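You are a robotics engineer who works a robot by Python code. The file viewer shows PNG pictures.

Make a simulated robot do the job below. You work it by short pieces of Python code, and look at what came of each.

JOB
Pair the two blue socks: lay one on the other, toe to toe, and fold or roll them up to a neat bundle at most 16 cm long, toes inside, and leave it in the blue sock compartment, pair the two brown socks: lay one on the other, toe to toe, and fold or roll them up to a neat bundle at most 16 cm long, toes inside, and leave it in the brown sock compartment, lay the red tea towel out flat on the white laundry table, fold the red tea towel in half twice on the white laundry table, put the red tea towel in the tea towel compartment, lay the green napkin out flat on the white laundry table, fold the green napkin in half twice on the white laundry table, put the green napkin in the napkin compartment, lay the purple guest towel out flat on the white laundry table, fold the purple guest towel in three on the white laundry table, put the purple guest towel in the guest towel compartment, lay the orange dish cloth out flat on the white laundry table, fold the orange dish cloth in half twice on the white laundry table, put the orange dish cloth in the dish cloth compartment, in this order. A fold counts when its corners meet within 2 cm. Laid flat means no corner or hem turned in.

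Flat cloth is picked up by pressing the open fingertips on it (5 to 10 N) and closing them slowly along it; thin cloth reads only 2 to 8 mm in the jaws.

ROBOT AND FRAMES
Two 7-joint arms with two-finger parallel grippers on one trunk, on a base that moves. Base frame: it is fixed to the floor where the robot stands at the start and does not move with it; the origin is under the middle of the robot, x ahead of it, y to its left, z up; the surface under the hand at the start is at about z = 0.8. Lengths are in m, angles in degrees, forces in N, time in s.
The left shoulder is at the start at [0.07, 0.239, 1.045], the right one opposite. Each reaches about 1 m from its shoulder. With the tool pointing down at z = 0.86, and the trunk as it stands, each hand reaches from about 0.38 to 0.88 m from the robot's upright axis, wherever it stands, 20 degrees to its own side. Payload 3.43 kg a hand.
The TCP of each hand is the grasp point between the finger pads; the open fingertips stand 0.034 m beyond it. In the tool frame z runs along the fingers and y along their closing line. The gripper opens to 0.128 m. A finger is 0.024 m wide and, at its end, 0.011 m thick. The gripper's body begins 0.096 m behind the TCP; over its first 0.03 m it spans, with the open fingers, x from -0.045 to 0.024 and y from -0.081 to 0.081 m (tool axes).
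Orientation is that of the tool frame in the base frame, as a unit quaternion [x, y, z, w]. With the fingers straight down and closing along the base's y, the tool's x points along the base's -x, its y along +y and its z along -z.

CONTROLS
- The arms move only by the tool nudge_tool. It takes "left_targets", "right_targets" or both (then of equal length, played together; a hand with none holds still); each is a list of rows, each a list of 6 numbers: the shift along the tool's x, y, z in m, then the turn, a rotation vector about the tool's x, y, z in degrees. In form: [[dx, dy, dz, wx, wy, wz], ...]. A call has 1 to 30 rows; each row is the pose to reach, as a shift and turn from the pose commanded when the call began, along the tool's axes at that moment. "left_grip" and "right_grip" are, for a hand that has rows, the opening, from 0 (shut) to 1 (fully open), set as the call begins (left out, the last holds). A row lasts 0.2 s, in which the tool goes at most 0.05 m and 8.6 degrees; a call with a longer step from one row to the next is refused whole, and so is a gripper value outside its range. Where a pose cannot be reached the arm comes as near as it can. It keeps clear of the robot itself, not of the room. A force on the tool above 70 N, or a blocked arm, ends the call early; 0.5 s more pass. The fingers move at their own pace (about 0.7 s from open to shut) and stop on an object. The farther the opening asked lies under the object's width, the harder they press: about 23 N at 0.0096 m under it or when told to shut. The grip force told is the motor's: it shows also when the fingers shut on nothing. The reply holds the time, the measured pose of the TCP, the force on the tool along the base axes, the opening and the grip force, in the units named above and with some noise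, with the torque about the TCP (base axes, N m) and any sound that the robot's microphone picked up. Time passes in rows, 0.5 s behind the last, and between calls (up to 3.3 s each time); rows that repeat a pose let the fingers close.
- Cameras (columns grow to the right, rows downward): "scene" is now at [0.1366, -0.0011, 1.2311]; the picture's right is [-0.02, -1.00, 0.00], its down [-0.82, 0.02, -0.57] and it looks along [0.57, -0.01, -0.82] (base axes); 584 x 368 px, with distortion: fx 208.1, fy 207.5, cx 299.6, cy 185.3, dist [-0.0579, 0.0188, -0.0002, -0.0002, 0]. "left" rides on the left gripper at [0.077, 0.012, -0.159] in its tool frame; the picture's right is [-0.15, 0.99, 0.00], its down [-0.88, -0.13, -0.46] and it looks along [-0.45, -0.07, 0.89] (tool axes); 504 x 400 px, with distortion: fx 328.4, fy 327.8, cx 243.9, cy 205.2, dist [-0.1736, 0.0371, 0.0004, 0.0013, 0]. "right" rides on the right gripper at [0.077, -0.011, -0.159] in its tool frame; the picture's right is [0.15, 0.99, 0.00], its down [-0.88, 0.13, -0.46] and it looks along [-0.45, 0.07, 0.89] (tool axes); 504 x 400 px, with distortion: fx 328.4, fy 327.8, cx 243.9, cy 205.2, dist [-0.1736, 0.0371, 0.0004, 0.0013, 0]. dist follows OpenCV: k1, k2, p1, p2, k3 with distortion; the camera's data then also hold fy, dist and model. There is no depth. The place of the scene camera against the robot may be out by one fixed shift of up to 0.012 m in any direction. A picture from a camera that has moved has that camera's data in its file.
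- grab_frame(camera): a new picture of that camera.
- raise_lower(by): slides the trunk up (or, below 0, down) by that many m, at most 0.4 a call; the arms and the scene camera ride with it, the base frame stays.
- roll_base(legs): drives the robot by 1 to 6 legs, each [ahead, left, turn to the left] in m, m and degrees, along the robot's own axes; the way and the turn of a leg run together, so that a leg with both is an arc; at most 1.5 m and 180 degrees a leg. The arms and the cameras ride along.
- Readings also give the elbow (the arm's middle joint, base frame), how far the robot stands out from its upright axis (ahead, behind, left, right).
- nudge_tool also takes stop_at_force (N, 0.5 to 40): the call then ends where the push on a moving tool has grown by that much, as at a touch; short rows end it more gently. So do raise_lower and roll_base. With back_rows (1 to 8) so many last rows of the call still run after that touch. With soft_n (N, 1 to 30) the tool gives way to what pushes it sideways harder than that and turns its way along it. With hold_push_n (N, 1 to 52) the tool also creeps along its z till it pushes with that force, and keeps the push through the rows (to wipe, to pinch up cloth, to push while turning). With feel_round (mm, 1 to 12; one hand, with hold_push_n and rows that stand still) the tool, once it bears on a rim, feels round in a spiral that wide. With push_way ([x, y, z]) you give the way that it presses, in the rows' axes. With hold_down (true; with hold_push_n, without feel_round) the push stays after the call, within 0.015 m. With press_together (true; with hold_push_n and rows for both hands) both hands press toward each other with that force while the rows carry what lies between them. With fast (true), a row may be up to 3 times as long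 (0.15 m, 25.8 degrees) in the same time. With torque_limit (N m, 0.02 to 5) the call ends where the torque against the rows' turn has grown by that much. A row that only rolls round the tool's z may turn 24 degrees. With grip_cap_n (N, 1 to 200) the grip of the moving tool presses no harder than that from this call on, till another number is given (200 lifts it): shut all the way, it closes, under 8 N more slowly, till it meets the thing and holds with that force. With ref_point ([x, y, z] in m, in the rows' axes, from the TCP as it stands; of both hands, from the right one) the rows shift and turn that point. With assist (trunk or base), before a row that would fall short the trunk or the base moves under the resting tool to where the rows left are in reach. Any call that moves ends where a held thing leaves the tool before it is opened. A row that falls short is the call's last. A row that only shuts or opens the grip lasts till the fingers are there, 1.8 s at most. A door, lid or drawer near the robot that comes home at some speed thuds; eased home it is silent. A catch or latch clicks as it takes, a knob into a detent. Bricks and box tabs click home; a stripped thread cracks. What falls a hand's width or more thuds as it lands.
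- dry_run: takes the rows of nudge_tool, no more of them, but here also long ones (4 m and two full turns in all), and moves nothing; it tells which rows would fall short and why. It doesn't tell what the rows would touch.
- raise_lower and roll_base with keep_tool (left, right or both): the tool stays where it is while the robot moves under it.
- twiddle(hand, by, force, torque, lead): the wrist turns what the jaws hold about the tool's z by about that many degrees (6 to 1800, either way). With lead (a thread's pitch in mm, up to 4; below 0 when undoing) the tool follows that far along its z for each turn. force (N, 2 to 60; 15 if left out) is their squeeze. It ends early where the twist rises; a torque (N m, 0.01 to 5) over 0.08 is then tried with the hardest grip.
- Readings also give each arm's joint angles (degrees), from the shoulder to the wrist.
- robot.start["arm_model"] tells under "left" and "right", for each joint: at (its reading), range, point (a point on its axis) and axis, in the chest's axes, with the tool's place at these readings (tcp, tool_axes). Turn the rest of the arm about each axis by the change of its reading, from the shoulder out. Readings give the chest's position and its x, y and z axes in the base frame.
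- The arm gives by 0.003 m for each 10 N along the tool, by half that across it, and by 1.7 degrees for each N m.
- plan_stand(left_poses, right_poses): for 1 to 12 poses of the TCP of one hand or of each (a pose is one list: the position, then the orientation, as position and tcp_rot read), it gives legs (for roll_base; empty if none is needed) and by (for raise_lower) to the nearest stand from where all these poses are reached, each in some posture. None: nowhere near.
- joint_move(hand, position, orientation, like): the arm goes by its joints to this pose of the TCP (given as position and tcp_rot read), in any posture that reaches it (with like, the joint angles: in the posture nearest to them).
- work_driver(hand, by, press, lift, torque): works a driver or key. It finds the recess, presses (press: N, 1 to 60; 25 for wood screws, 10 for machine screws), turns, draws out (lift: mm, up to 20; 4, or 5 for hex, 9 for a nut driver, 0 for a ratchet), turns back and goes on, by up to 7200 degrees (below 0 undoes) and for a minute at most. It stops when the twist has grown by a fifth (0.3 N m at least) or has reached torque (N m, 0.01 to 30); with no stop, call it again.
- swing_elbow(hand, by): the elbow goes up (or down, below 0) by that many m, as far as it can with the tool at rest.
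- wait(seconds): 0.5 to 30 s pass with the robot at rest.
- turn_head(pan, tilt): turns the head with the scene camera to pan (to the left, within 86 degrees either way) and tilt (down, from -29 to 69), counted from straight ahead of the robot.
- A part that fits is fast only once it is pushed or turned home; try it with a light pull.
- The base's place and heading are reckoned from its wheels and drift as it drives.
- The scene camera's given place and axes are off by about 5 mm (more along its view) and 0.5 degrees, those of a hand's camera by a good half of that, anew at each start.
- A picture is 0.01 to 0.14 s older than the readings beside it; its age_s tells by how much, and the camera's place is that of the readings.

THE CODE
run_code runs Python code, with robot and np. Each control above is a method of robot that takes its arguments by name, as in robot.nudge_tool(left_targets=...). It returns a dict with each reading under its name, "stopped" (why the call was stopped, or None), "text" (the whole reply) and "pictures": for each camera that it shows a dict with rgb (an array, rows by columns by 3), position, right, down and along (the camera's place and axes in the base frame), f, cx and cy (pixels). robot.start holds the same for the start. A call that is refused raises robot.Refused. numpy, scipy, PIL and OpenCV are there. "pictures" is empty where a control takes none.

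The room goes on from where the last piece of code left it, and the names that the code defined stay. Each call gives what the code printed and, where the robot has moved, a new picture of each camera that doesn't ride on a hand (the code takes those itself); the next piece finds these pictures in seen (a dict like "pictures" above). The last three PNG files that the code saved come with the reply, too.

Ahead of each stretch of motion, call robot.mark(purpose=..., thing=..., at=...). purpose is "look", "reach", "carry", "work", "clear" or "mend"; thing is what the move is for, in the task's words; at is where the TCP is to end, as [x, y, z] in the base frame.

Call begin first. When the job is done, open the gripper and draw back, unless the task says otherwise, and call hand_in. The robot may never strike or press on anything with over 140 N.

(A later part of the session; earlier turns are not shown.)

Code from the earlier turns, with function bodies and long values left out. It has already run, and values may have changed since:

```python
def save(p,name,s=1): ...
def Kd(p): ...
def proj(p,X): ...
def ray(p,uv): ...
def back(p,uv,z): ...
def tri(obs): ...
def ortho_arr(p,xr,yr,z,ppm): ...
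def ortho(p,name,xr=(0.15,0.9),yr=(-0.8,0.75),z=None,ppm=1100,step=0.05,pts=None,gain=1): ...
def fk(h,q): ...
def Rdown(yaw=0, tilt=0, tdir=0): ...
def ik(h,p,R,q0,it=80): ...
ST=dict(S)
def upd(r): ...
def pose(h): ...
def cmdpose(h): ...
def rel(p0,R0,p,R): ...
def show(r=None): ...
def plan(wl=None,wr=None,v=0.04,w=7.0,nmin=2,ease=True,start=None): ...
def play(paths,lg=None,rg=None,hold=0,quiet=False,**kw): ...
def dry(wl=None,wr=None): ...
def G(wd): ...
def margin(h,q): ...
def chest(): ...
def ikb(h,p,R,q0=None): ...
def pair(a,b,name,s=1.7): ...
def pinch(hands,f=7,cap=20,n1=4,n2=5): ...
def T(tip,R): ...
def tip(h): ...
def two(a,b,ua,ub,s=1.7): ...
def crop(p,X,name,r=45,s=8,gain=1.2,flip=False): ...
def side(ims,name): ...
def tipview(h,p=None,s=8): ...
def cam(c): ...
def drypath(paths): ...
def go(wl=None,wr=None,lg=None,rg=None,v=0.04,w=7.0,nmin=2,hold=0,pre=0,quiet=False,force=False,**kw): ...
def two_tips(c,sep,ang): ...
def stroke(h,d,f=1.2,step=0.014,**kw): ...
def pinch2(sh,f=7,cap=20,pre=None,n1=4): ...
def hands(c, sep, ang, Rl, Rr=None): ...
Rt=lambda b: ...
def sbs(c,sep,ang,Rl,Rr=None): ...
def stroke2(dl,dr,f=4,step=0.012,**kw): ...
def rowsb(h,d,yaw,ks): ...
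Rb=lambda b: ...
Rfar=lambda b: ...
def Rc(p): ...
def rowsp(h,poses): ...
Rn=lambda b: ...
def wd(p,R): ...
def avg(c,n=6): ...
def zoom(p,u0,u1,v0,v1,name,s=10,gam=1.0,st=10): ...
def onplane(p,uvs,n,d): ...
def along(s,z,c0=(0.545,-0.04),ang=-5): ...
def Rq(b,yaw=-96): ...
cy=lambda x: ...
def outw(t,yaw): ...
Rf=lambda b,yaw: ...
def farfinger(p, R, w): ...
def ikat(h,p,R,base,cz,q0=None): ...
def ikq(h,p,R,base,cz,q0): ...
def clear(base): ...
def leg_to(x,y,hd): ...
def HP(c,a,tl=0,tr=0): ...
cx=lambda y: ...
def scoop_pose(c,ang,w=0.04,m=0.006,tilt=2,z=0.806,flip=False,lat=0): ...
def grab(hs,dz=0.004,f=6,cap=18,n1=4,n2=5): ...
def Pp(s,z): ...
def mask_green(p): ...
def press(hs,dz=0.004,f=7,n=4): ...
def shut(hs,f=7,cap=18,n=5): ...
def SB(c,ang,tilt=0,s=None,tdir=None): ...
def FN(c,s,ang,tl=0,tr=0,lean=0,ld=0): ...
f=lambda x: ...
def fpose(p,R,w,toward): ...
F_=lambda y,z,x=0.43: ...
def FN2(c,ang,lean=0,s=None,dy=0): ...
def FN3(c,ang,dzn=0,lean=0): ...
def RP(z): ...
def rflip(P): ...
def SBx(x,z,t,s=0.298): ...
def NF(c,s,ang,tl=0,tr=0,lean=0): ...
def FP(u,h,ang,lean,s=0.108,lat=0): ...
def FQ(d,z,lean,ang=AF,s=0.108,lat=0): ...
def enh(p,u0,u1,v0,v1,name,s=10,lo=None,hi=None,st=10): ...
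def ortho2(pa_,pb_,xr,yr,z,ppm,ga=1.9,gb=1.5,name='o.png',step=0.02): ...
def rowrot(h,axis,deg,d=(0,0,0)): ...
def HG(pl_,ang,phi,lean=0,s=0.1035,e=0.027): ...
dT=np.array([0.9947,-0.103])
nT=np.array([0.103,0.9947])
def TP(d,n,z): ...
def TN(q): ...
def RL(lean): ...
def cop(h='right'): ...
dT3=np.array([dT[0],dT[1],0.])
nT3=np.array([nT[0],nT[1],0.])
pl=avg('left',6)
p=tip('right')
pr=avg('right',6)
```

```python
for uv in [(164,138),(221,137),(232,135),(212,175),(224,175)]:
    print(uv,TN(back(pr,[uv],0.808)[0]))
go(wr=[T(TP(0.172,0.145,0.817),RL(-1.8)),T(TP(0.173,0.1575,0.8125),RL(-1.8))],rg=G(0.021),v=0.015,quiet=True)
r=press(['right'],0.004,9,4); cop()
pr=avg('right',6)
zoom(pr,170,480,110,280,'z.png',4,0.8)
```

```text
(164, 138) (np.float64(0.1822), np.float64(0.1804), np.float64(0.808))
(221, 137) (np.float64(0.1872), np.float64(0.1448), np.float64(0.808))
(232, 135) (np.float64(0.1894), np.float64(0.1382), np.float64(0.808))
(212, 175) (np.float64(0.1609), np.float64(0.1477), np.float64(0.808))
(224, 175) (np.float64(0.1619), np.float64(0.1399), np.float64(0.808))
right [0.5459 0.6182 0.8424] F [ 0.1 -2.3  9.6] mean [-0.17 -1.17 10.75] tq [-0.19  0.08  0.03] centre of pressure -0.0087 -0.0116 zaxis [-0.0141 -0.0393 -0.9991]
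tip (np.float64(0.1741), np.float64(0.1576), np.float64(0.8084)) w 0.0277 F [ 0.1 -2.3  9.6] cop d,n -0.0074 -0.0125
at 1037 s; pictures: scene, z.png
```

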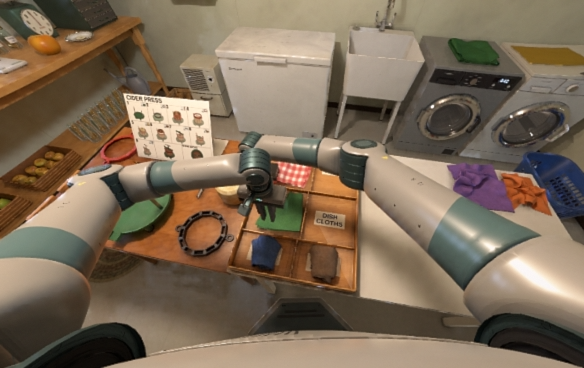

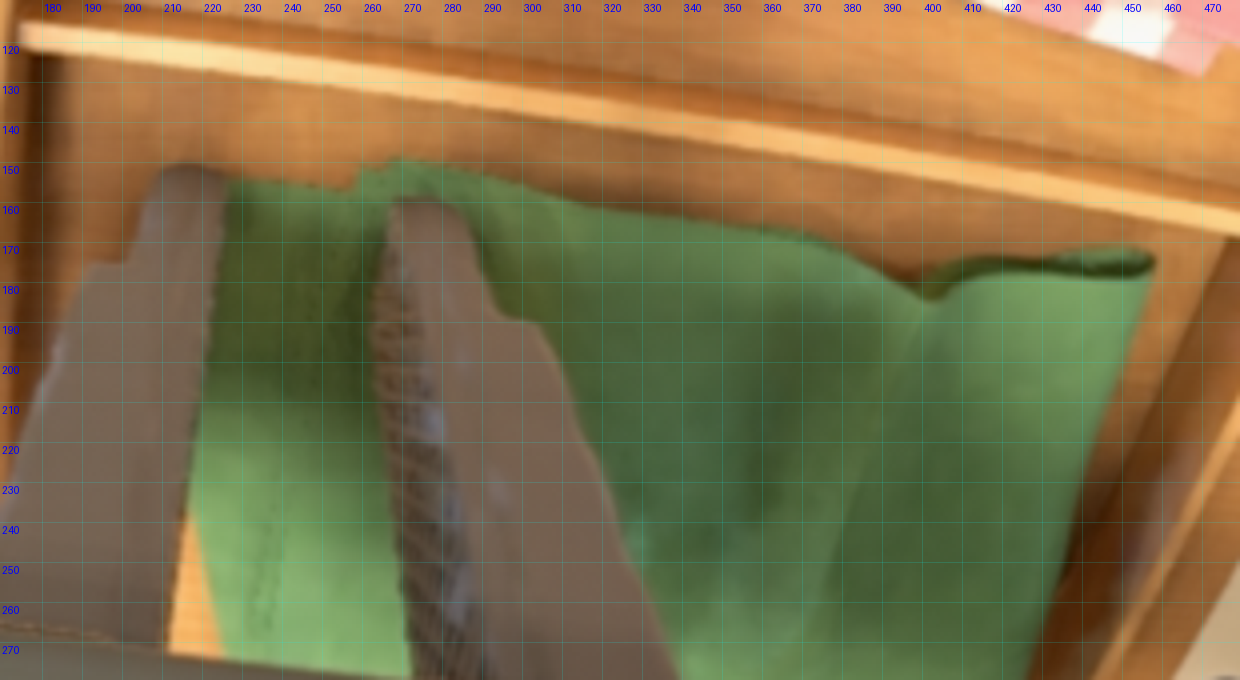

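```python
print({k:v for k,v in ST.items() if k.startswith('right') and k not in ('right_targets',)})
print(r['text'][:1500])
enh(pr,190,330,130,280,'e.png',7)
```

```text
{'right_position': [0.5459, 0.6182, 0.8424], 'right_tcp_rot': [0.998, -0.053, -0.006, 0.02], 'right_contact_force': [0.1, -2.3, 9.6], 'right_torque': [-0.19, 0.08, 0.03], 'right_width': 0.0277, 'right_finger_force': 2.6, 'right_joint angles': [64.5, -9.1, -93.4, 53.8, -111.4, 78.3, 77.6], 'right_elbow': [0.4117, 0.3293, 1.1735], "right joints allow a turn about the tool's z of": [100.0, -250.0], 'right_mean force': [-0.17, -1.17, 10.75], 'right hand out of reach, approached as far as the arm can': "row 2 (row 2: the arm would meet the robot's body; short by 0.002 m and 0.0 degrees)", 'right_still pressing with': 6}
t: 1036.7
left_position: [0.3946, 0.5755, 0.9282]
left_tcp_rot: [0.061, 0.998, 0.002, 0.0]
left_contact_force: [-0.6, -0.2, -0.4]
left_mean force: [0.06, -0.05, 0.19]
left_torque: [0.01, 0.03, 0.03]
left_width: 0.0198
left_finger_force: 0.1
left_joint angles: [58.2, 32.2, -83.5, 120.6, 61.2, -94.3, 73.8]
left_elbow: [0.3083, 0.9002, 1.1577]
right_position: [0.5459, 0.6182, 0.8424]
right_tcp_rot: [0.998, -0.053, -0.006, 0.02]
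right_contact_force: [0.1, -2.3, 9.6]
right_mean force: [-0.17, -1.17, 10.75]
right_torque: [-0.19, 0.08, 0.03]
right_width: 0.0277
right_finger_force: 2.6
right_joint angles: [64.5, -9.1, -93.4, 53.8, -111.4, 78.3, 77.6]
right_elbow: [0.4117, 0.3293, 1.1735]
right joints allow a turn about the tool's z of: [100.0, -250.0]
trunk travel left (down, up): [-0.835, 0.105]
robot x, y, heading: [-0.0457, 0.4279, 5.3]
stands out: [0.707, 0.299, 0.511, 0.307]
chest position: [-0.0386, 0.4296, 1.3537]
chest axes: [[0.9959, 0.0906, -0.0034], [-0.0906, 0.9959, -0.0009], [0.0033, 0.0012, 1.0]]
head pan, tilt: [-1.1, 55.1]
at 1037 s; pictures: e.png
```

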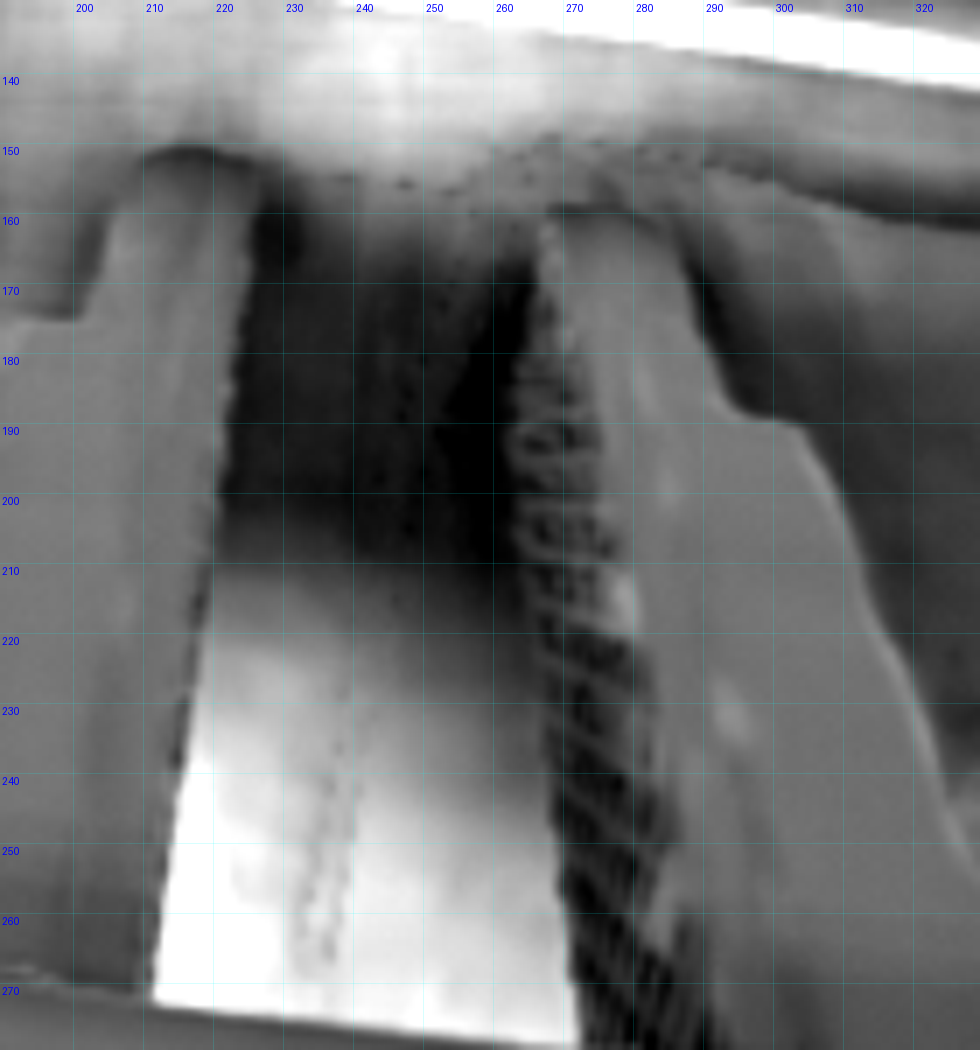

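```python
ST.pop('right hand out of reach, approached as far as the arm can',None)
p=np.array(TN(tip('right')))
go(wr=[T(TP(p[0]-0.001,p[1],0.8135),RL(-2.6))],v=0.02,quiet=True)
go(wr=[T(TP(p[0]-0.001,p[1]+0.003,0.8125),RL(-2.6))],rg=G(0.020),v=0.02,quiet=True,grip_cap_n=20)
r=press(['right'],0.004,9,4); cop()
pr=avg('right',8)
zoom(pr,190,330,130,230,'z.png',8,0.7)
```

```text
right [0.5452 0.6215 0.842 ] F [ 0.2 -2.  12.3] mean [ 0.08 -0.75 11.56] tq [-0.08  0.13  0.03] centre of pressure -0.0111 -0.001 zaxis [-0.0064 -0.0457 -0.9989]
tip (np.float64(0.1734), np.float64(0.1607), np.float64(0.808)) w 0.0201 F [ 0.2 -2.  12.3] cop d,n -0.011 -0.0021
at 1040 s; pictures: scene, z.png
```

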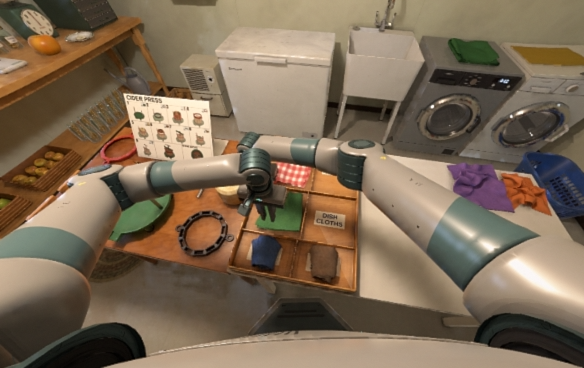

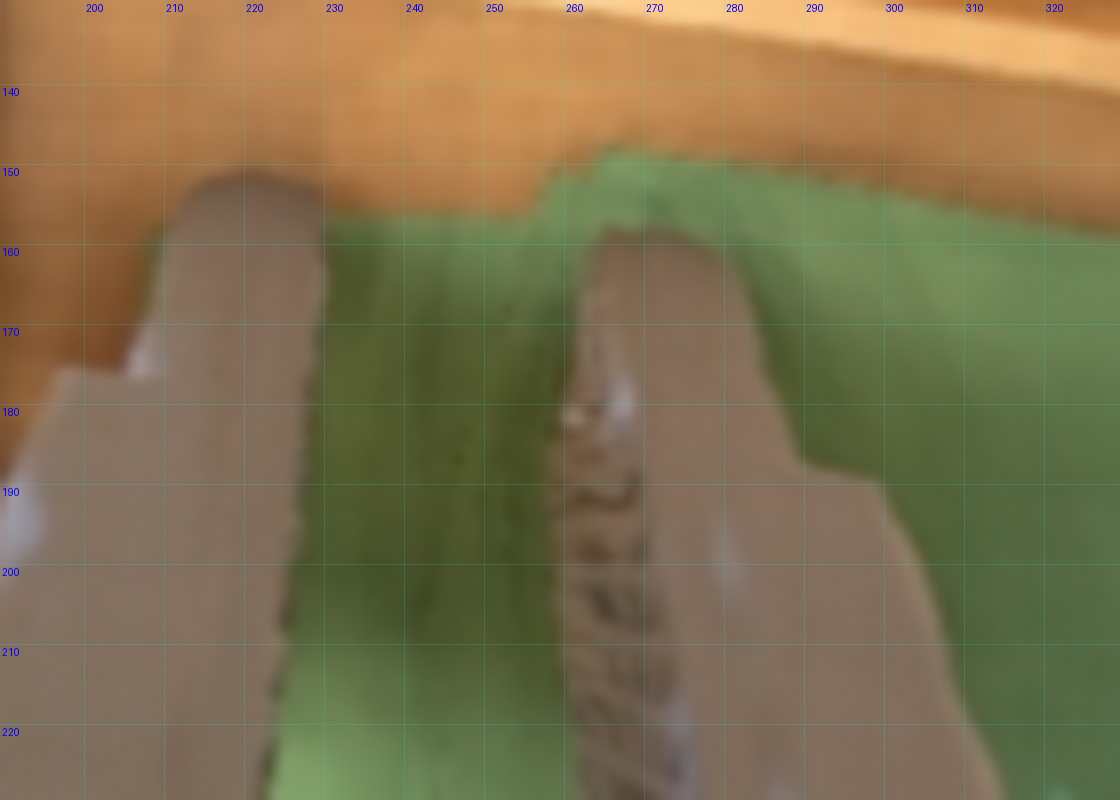

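```python
for w_ in (0.030,0.040):
    r=upd(robot.nudge_tool(right_targets=[rowrot('right',dT3,0.25,-nT3*0.005)]*2,hold_push_n=8,right_grip=G(w_))); cop()
pr=avg('right',8)
zoom(pr,170,470,120,260,'z.png',4,0.7)
```

```text
tip (np.float64(0.1732), np.float64(0.1567), np.float64(0.8087)) w 0.0297 F [-0.2  2.   8.5] cop d,n -0.0091 0.004
tip (np.float64(0.174), np.float64(0.1531), np.float64(0.8076)) w 0.04 F [0.  1.4 6.9] cop d,n -0.0046 0.0159
at 1042 s; pictures: scene, z.png
```

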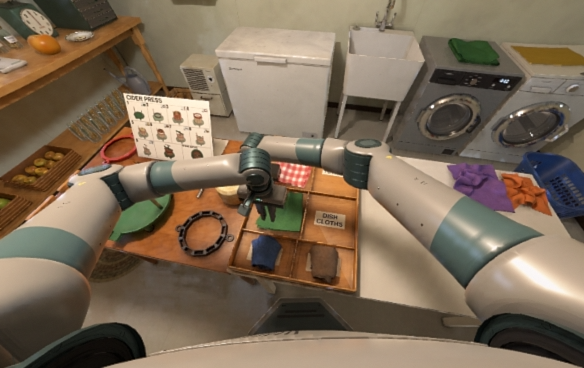

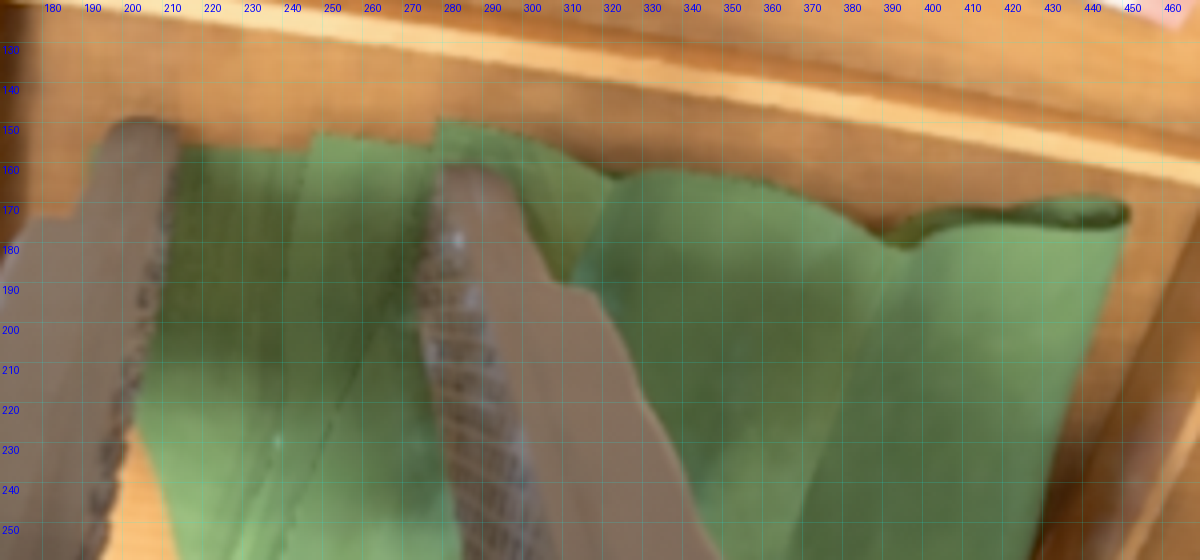

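```python
p0,R0=cmdpose('right'); pt,Rt=T(TP(0.1735,0.166,0.811),RL(-2.2))
pm=p0+np.array([0,0,0.0065])+nT3*0.002
r=upd(robot.nudge_tool(right_targets=[rel(p0,R0,pm,R0)]))
p0,R0=cmdpose('right'); row=rel(p0,R0,pt,Rt)
r=upd(robot.nudge_tool(right_targets=[row],right_grip=G(0.022)))
r=press(['right'],0.004,8,3); cop()
pr=avg('right',8)
zoom(pr,190,490,120,260,'z.png',4,0.7)
```

```text
right [0.546  0.6254 0.8411] F [-1.8 -0.5 13.2] mean [-0.48 -0.93 10.85] tq [-0.05  0.09 -0.04] centre of pressure -0.0022 -0.0025 zaxis [-0.004  -0.0379 -0.9993]
tip (np.float64(0.1738), np.float64(0.1649), np.float64(0.8071)) w 0.0216 F [-1.8 -0.5 13.2] cop d,n -0.0019 -0.0027
at 1045 s; pictures: scene, z.png
```

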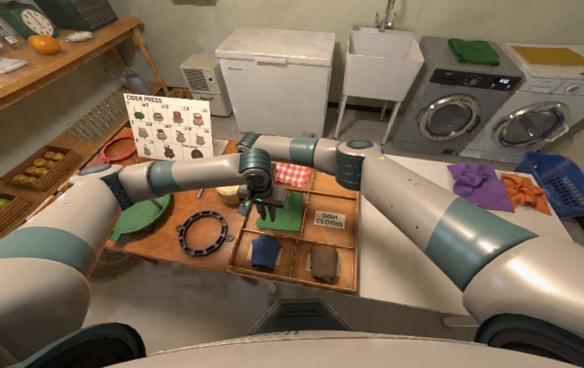

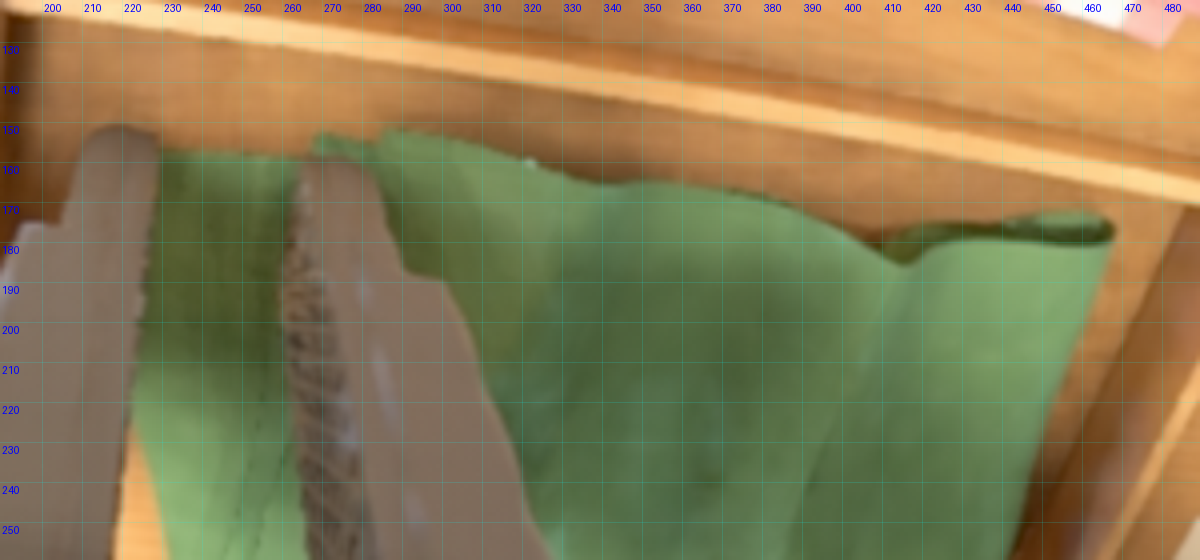

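```python
r=upd(robot.nudge_tool(right_targets=[rowrot('right',dT3,-0.9,nT3*0.0045)]*3,hold_push_n=8,right_grip=G(0.012))); cop()
pr=avg('right',8)
zoom(pr,190,490,120,260,'z.png',4,0.7)
```

```text
tip (np.float64(0.1741), np.float64(0.1695), np.float64(0.8086)) w 0.0118 F [-0.8 -1.3  7.4] cop d,n -0.0051 -0.0068
at 1046 s; pictures: scene, z.png
```

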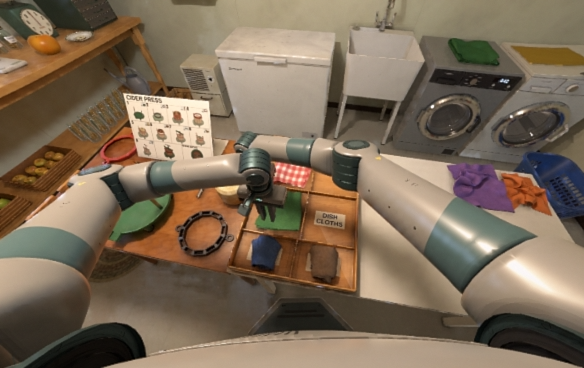

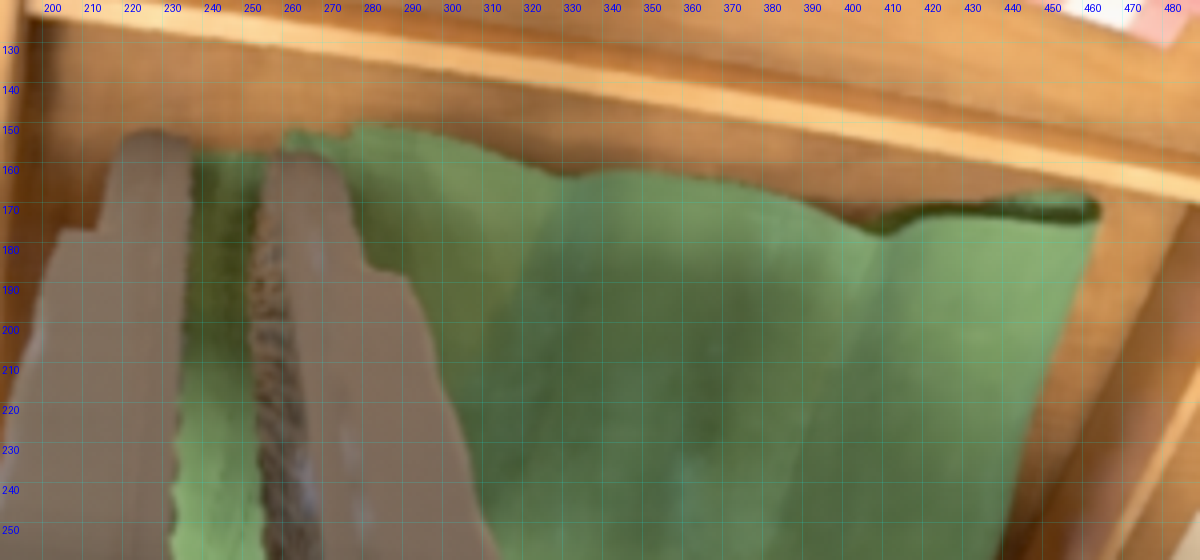

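```python
r=upd(robot.nudge_tool(right_targets=[rowrot('right',dT3,-2.0,nT3*0.005)]*3,hold_push_n=8,right_grip=G(0.001))); cop()
pr=avg('right',8); pl=avg('left',6)
zoom(pr,190,490,120,260,'z.png',4,0.7); zoom(pl,100,400,110,320,'z2.png',4,0.8)
```

```text
tip (np.float64(0.1737), np.float64(0.1735), np.float64(0.8088)) w 0.0 F [-0.6 -1.   8.4] cop d,n -0.0085 0.002
at 1047 s; pictures: scene, z.png, z2.png
```

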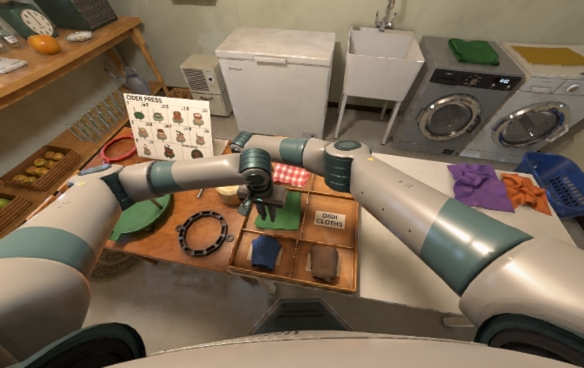

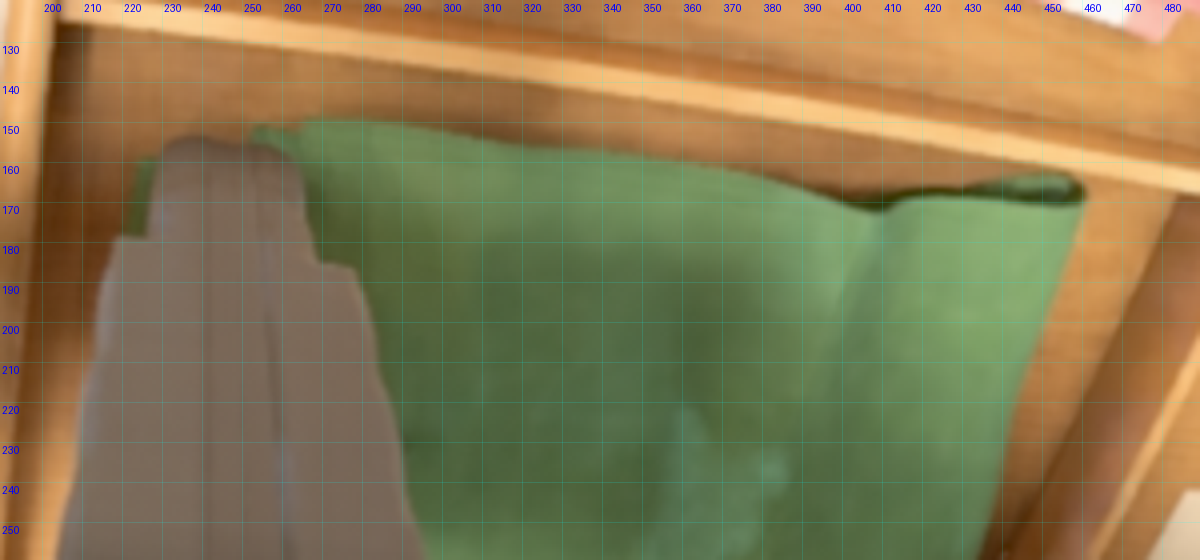

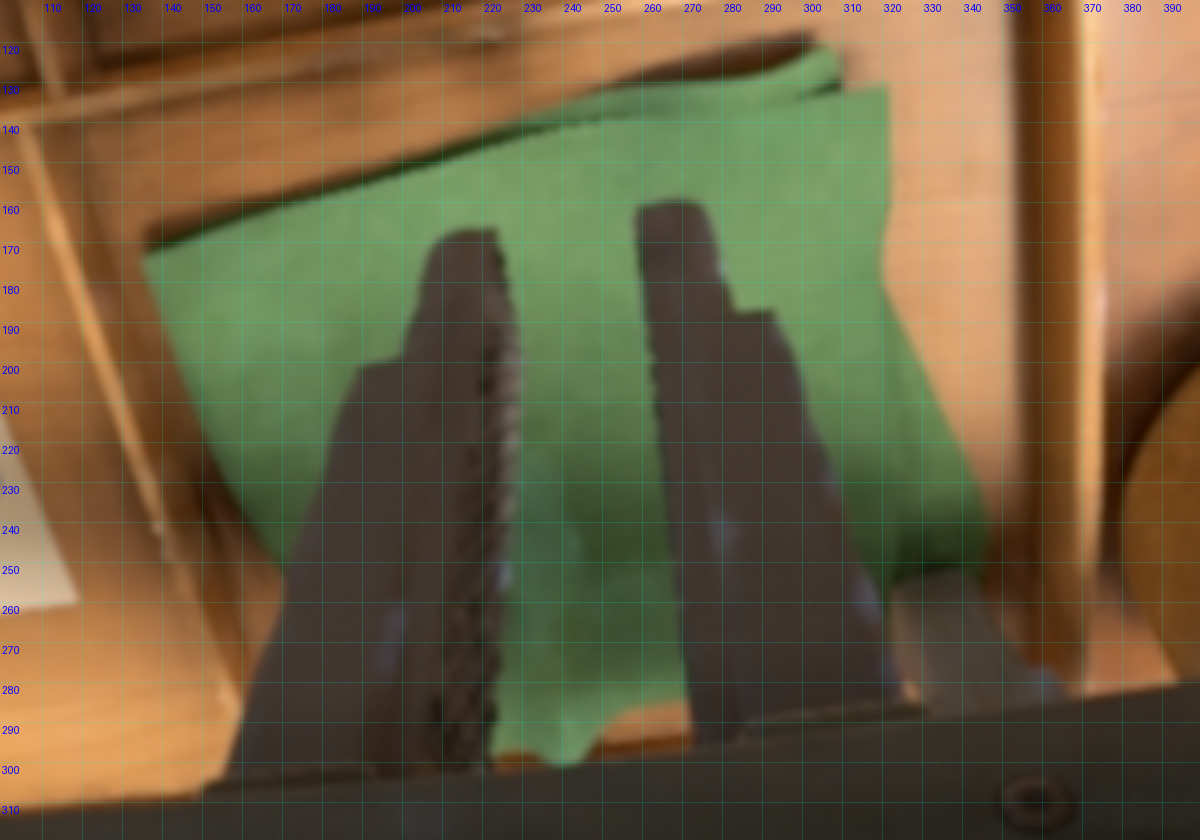

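```python
RP=[0,0,0.034]
def lean(h='right'):
    z=pose(h)[1][:,2]; return round(np.degrees(np.arcsin(z[:2]@nT)),2),round(np.degrees(np.arcsin(z[:2]@dT)),2)
print(lean())
rows=[rowrot('right',dT3,5.0*k,-nT3*0.007*k) for k in (0.5,1,1)]
r=upd(robot.nudge_tool(right_targets=rows,hold_push_n=7,ref_point=RP)); cop(); print(lean())
rows=[rowrot('right',dT3,-4.0*k,-nT3*0.0) for k in (0,1,1,1)]
r=upd(robot.nudge_tool(right_targets=rows,hold_push_n=8,ref_point=RP,right_grip=G(0.0095))); cop(); print(lean())
pr=avg('right',8)
zoom(pr,190,490,120,260,'z.png',4,0.7)
```

```text
(np.float64(-5.06), np.float64(-0.19))
tip (np.float64(0.1735), np.float64(0.1668), np.float64(0.809)) w 0.0 F [0.7 0.7 8.3] cop d,n -0.0107 -0.0064
(np.float64(0.11), np.float64(-0.01))
tip (np.float64(0.1745), np.float64(0.1674), np.float64(0.8089)) w 0.0086 F [ 0.2 -1.3  7.9] cop d,n -0.0092 0.0072
(np.float64(-3.79), np.float64(-0.03))
at 1050 s; pictures: scene, z.png
```

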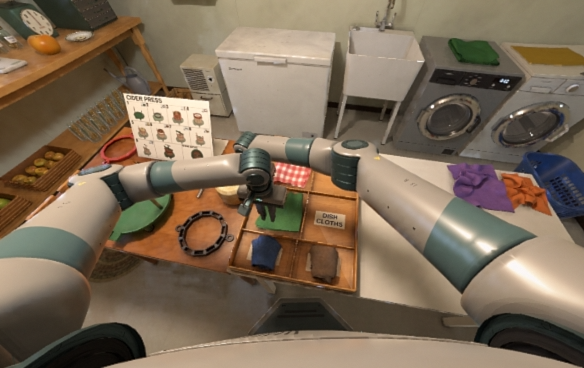

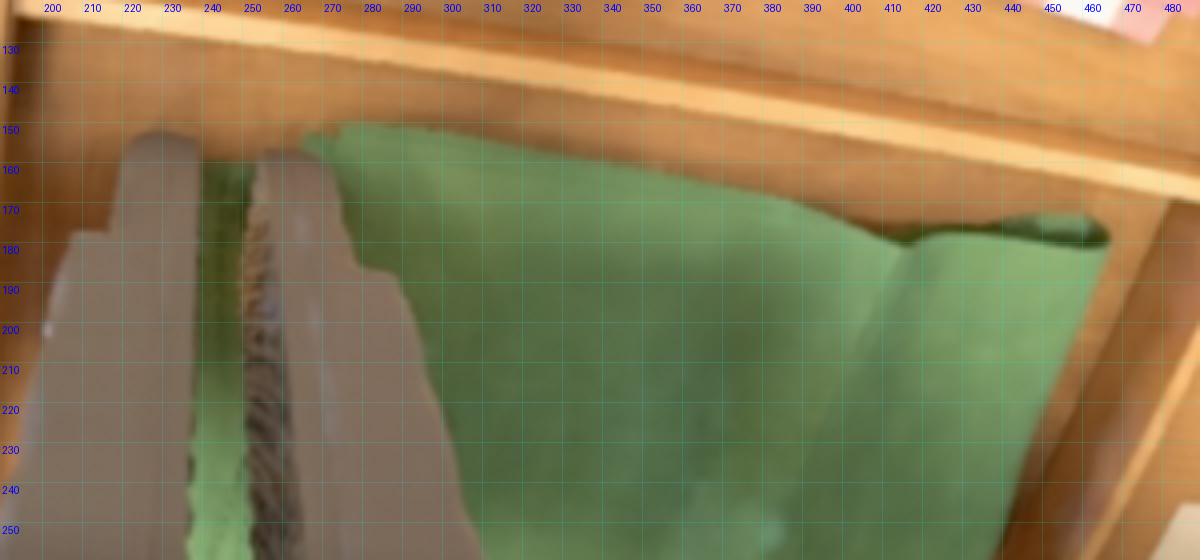

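```python
rows=[rowrot('right',dT3,-3.0)]*2
r=upd(robot.nudge_tool(right_targets=rows,hold_push_n=7,ref_point=RP)); cop(); print(lean())
rows=[rowrot('right',dT3,0,-nT3*0.003)]*2
r=upd(robot.nudge_tool(right_targets=rows,hold_push_n=7,ref_point=RP,right_grip=G(0.0155))); cop(); print(lean())
pr=avg('right',8)
zoom(pr,190,490,120,260,'z.png',4,0.7)
```

```text
tip (np.float64(0.1745), np.float64(0.1677), np.float64(0.8082)) w 0.0086 F [-0.6 -0.6  9.6] cop d,n -0.007 0.0077
(np.float64(-6.79), np.float64(-0.22))
tip (np.float64(0.1734), np.float64(0.1654), np.float64(0.8083)) w 0.0158 F [1.1 1.8 5.9] cop d,n -0.0077 0.0126
(np.float64(-6.53), np.float64(0.23))
at 1051 s; pictures: scene, z.png
```

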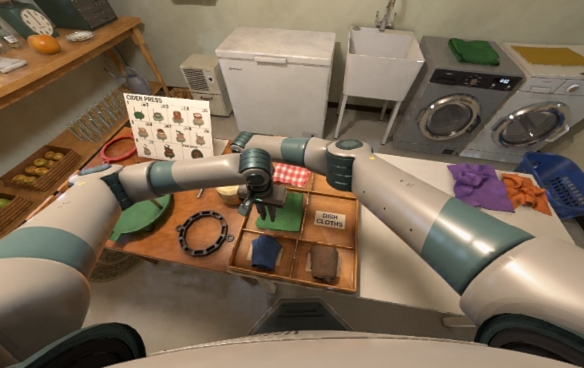

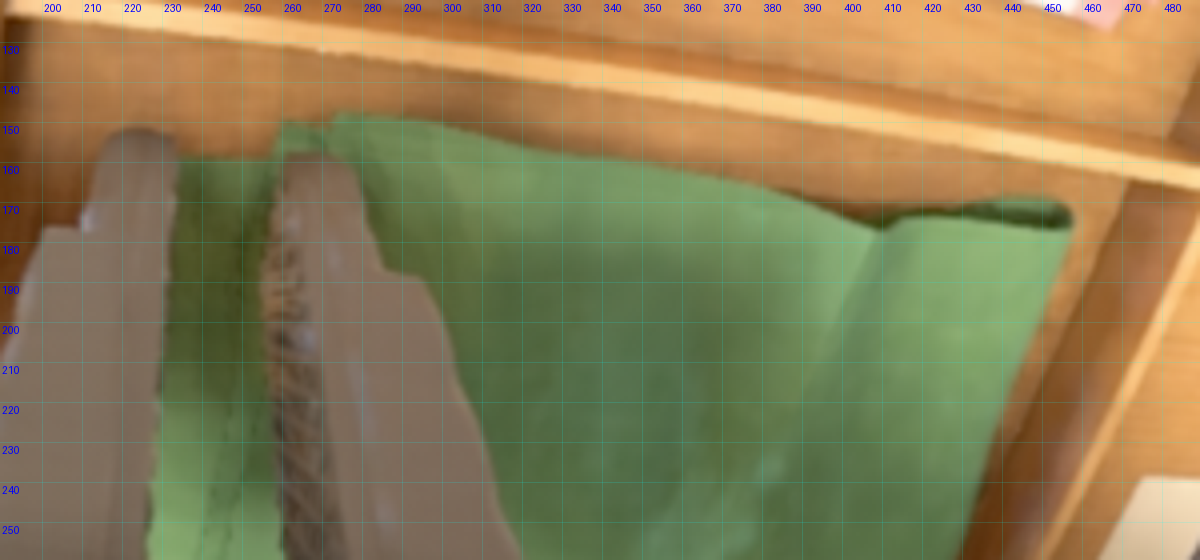

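```python
r=upd(robot.nudge_tool(right_targets=[rowrot('right',dT3,4.0)]*3,hold_push_n=8,ref_point=RP)); cop(); print(lean())
r=upd(robot.nudge_tool(right_targets=[rowrot('right',dT3,-1.0,nT3*0.003)]*2,hold_push_n=8,ref_point=RP,right_grip=G(0.009))); cop(); print(lean())
pr=avg('right',8)
zoom(pr,190,490,120,260,'z.png',4,0.7)
```

```text
tip (np.float64(0.1739), np.float64(0.1628), np.float64(0.8074)) w 0.0161 F [-0.2  0.   7.3] cop d,n -0.0153 -0.003
(np.float64(-2.99), np.float64(-0.07))
tip (np.float64(0.1746), np.float64(0.1659), np.float64(0.8086)) w 0.0077 F [-1.  -0.6  7.8] cop d,n -0.0 0.0052
(np.float64(-3.92), np.float64(-0.26))
at 1053 s; pictures: scene, z.png
```

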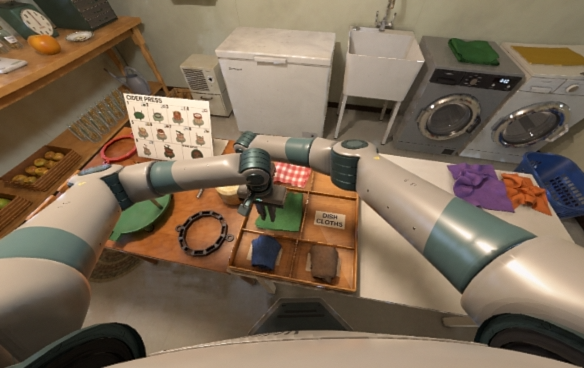

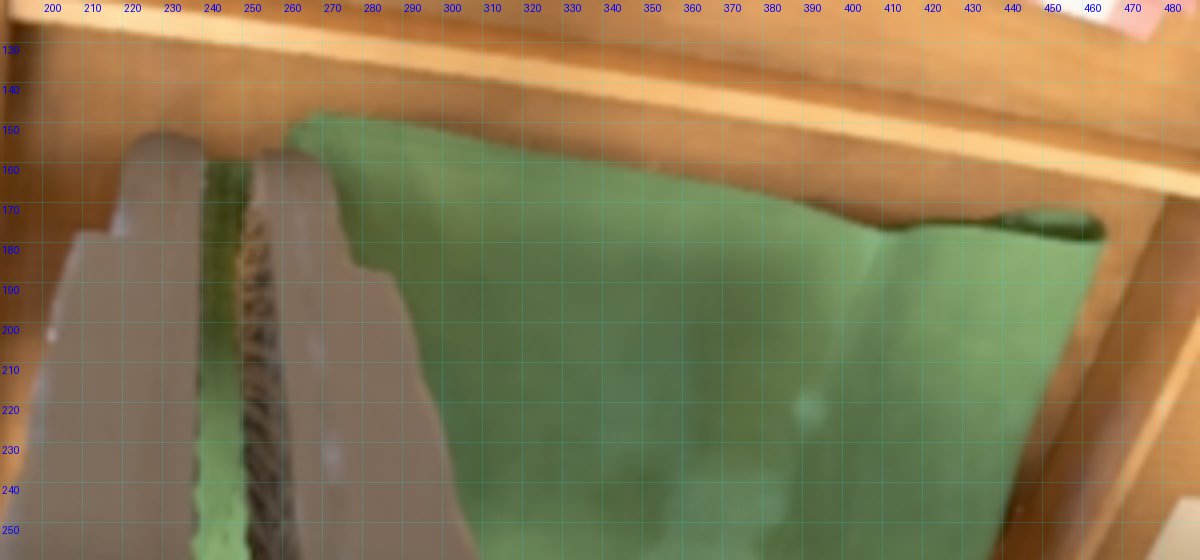

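```python
r=upd(robot.nudge_tool(right_targets=[rowrot('right',dT3,-1.5,nT3*0.002)]*3,hold_push_n=9,ref_point=RP,right_grip=G(0.0005))); cop(); print(lean())
pr=avg('right',8); pl=avg('left',6)
zoom(pr,190,490,120,260,'z.png',4,0.7); zoom(pl,100,400,110,320,'z2.png',4,0.8)
```

```text
tip (np.float64(0.1742), np.float64(0.1696), np.float64(0.8087)) w 0.0 F [ 0.6 -2.6  8.1] cop d,n -0.0084 0.0089
(np.float64(-5.52), np.float64(-0.07))
at 1054 s; pictures: scene, z.png, z2.png
```

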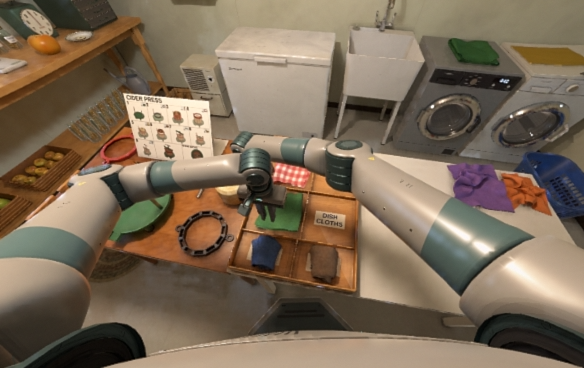

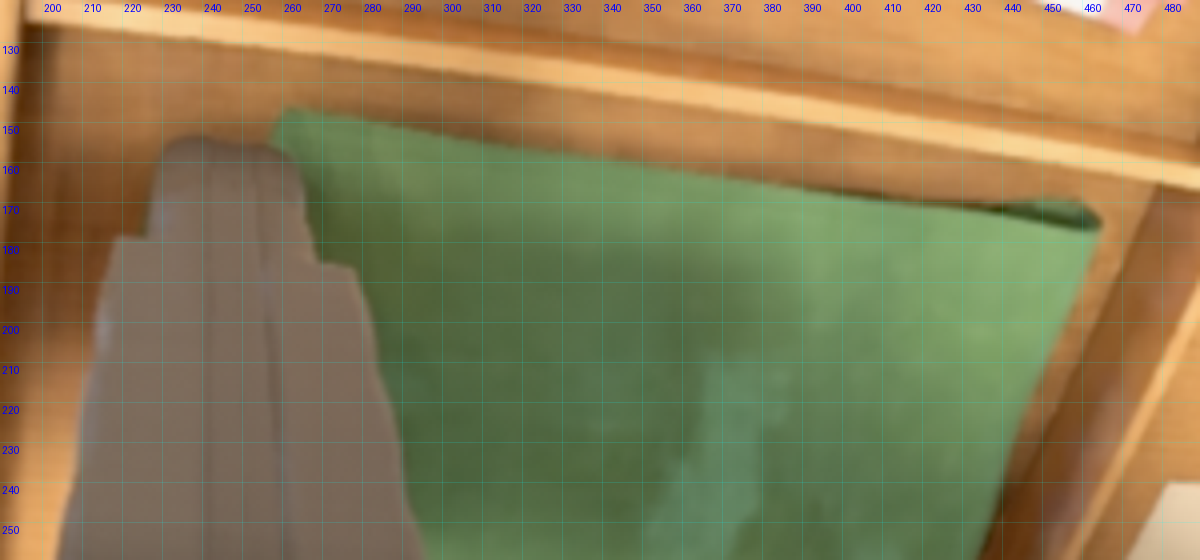

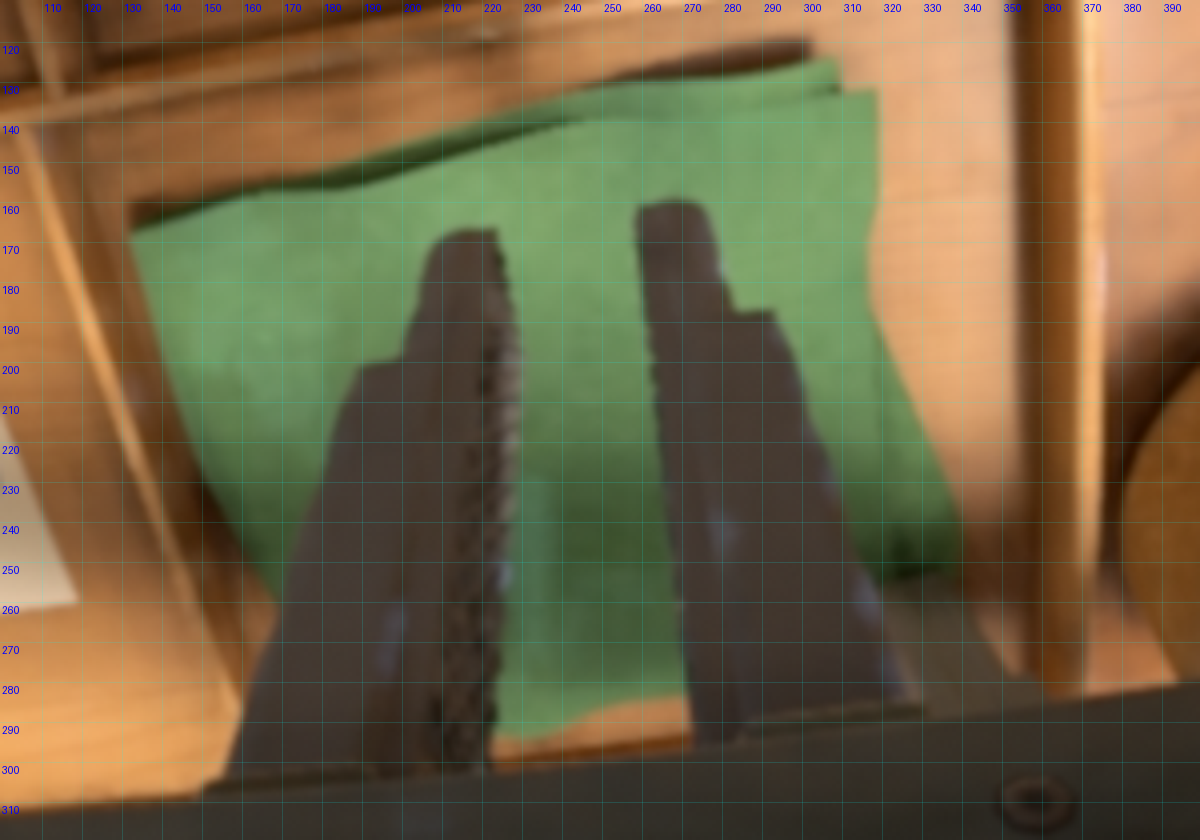

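```python
pl=avg('left',10)
zoom(pl,280,370,160,290,'z2.png',9,0.55)
for uv in [(316,185),(338,240),(319,240),(317,131),(308,124),(131,167)]:
    print(uv,TN(back(pl,[uv],0.808)[0]))
print(proj(pl,[TP(0.162,0.1696,0.808),TP(0.162,0.1806,0.808),TP(0.162,0.1586,0.808)]))
```

```text
(316, 185) (np.float64(0.0799), np.float64(0.163), np.float64(0.808))
(338, 240) (np.float64(0.1446), np.float64(0.1819), np.float64(0.808))
(319, 240) (np.float64(0.1411), np.float64(0.1624), np.float64(0.808))
(317, 131) (np.float64(0.0291), np.float64(0.1676), np.float64(0.808))
(308, 124) (np.float64(0.0218), np.float64(0.1603), np.float64(0.808))
(131, 167) (np.float64(0.0339), np.float64(-0.0022), np.float64(0.808))
[[326.7439 255.5988]
 [337.0749 254.0426]
 [316.3774 257.1396]]
at 1054 s; pictures: z2.png
```

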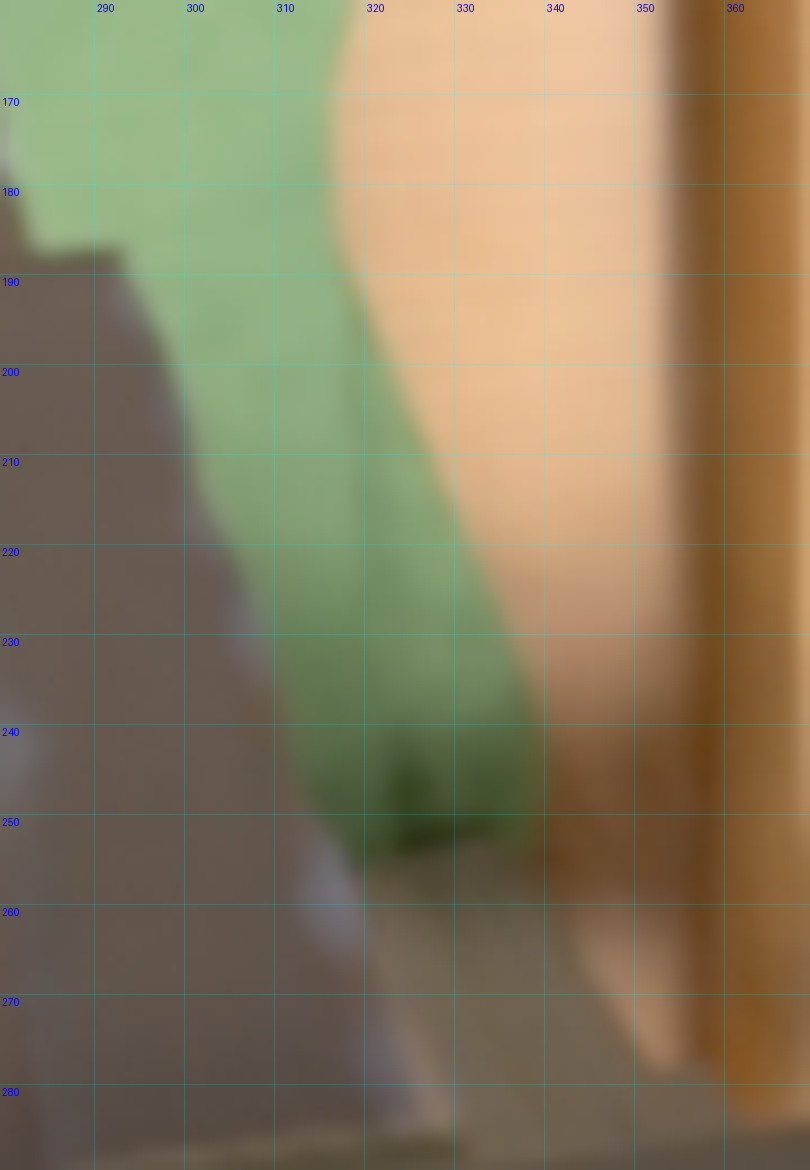

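```python
pr=avg('right',4); save(pr,'a_r.png',2)
print(pr['position'])
```

```text
[0.6264 0.6486 1.0001]
at 1054 s; pictures: a_r.png
```

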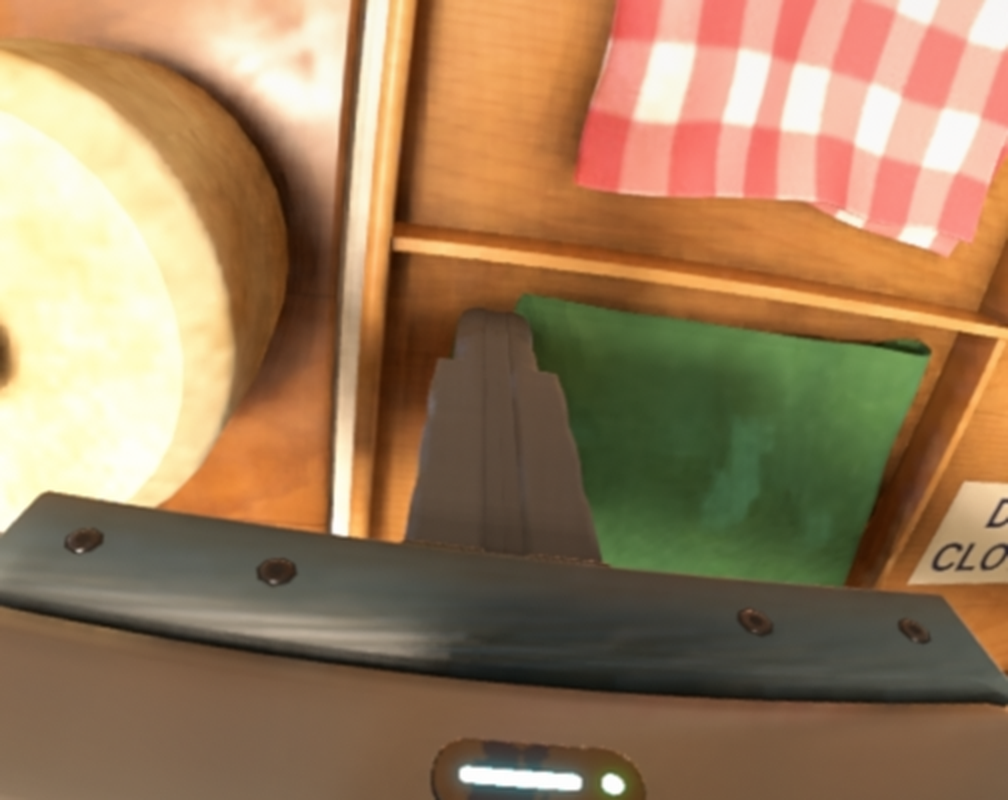

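```python
def mv(dl=0,dn=0,w=None,f=8,n=2,dd=0,pre=0):
    rows=[[0]*6]*pre+[rowrot('right',dT3,dl,nT3*dn+dT3*dd)]*n
    kw={} if w is None else dict(right_grip=G(w))
    r=upd(robot.nudge_tool(right_targets=rows,hold_push_n=f,ref_point=RP,**kw)); cop(); print('  lean',lean())
mv(-4.0,-0.003)
mv(0,-0.006,w=0.012)
pr=avg('right',8); zoom(pr,190,490,120,260,'z.png',4,0.7)
```

```text
tip (np.float64(0.1742), np.float64(0.1675), np.float64(0.8082)) w 0.0 F [0.3 2.  7.3] cop d,n -0.0102 0.0047
  lean (np.float64(-8.95), np.float64(0.1))
tip (np.float64(0.1734), np.float64(0.1632), np.float64(0.8096)) w 0.0122 F [ 0.5  2.3 10.3] cop d,n -0.0067 0.0112
  lean (np.float64(-9.07), np.float64(0.11))
at 1056 s; pictures: scene, z.png
```

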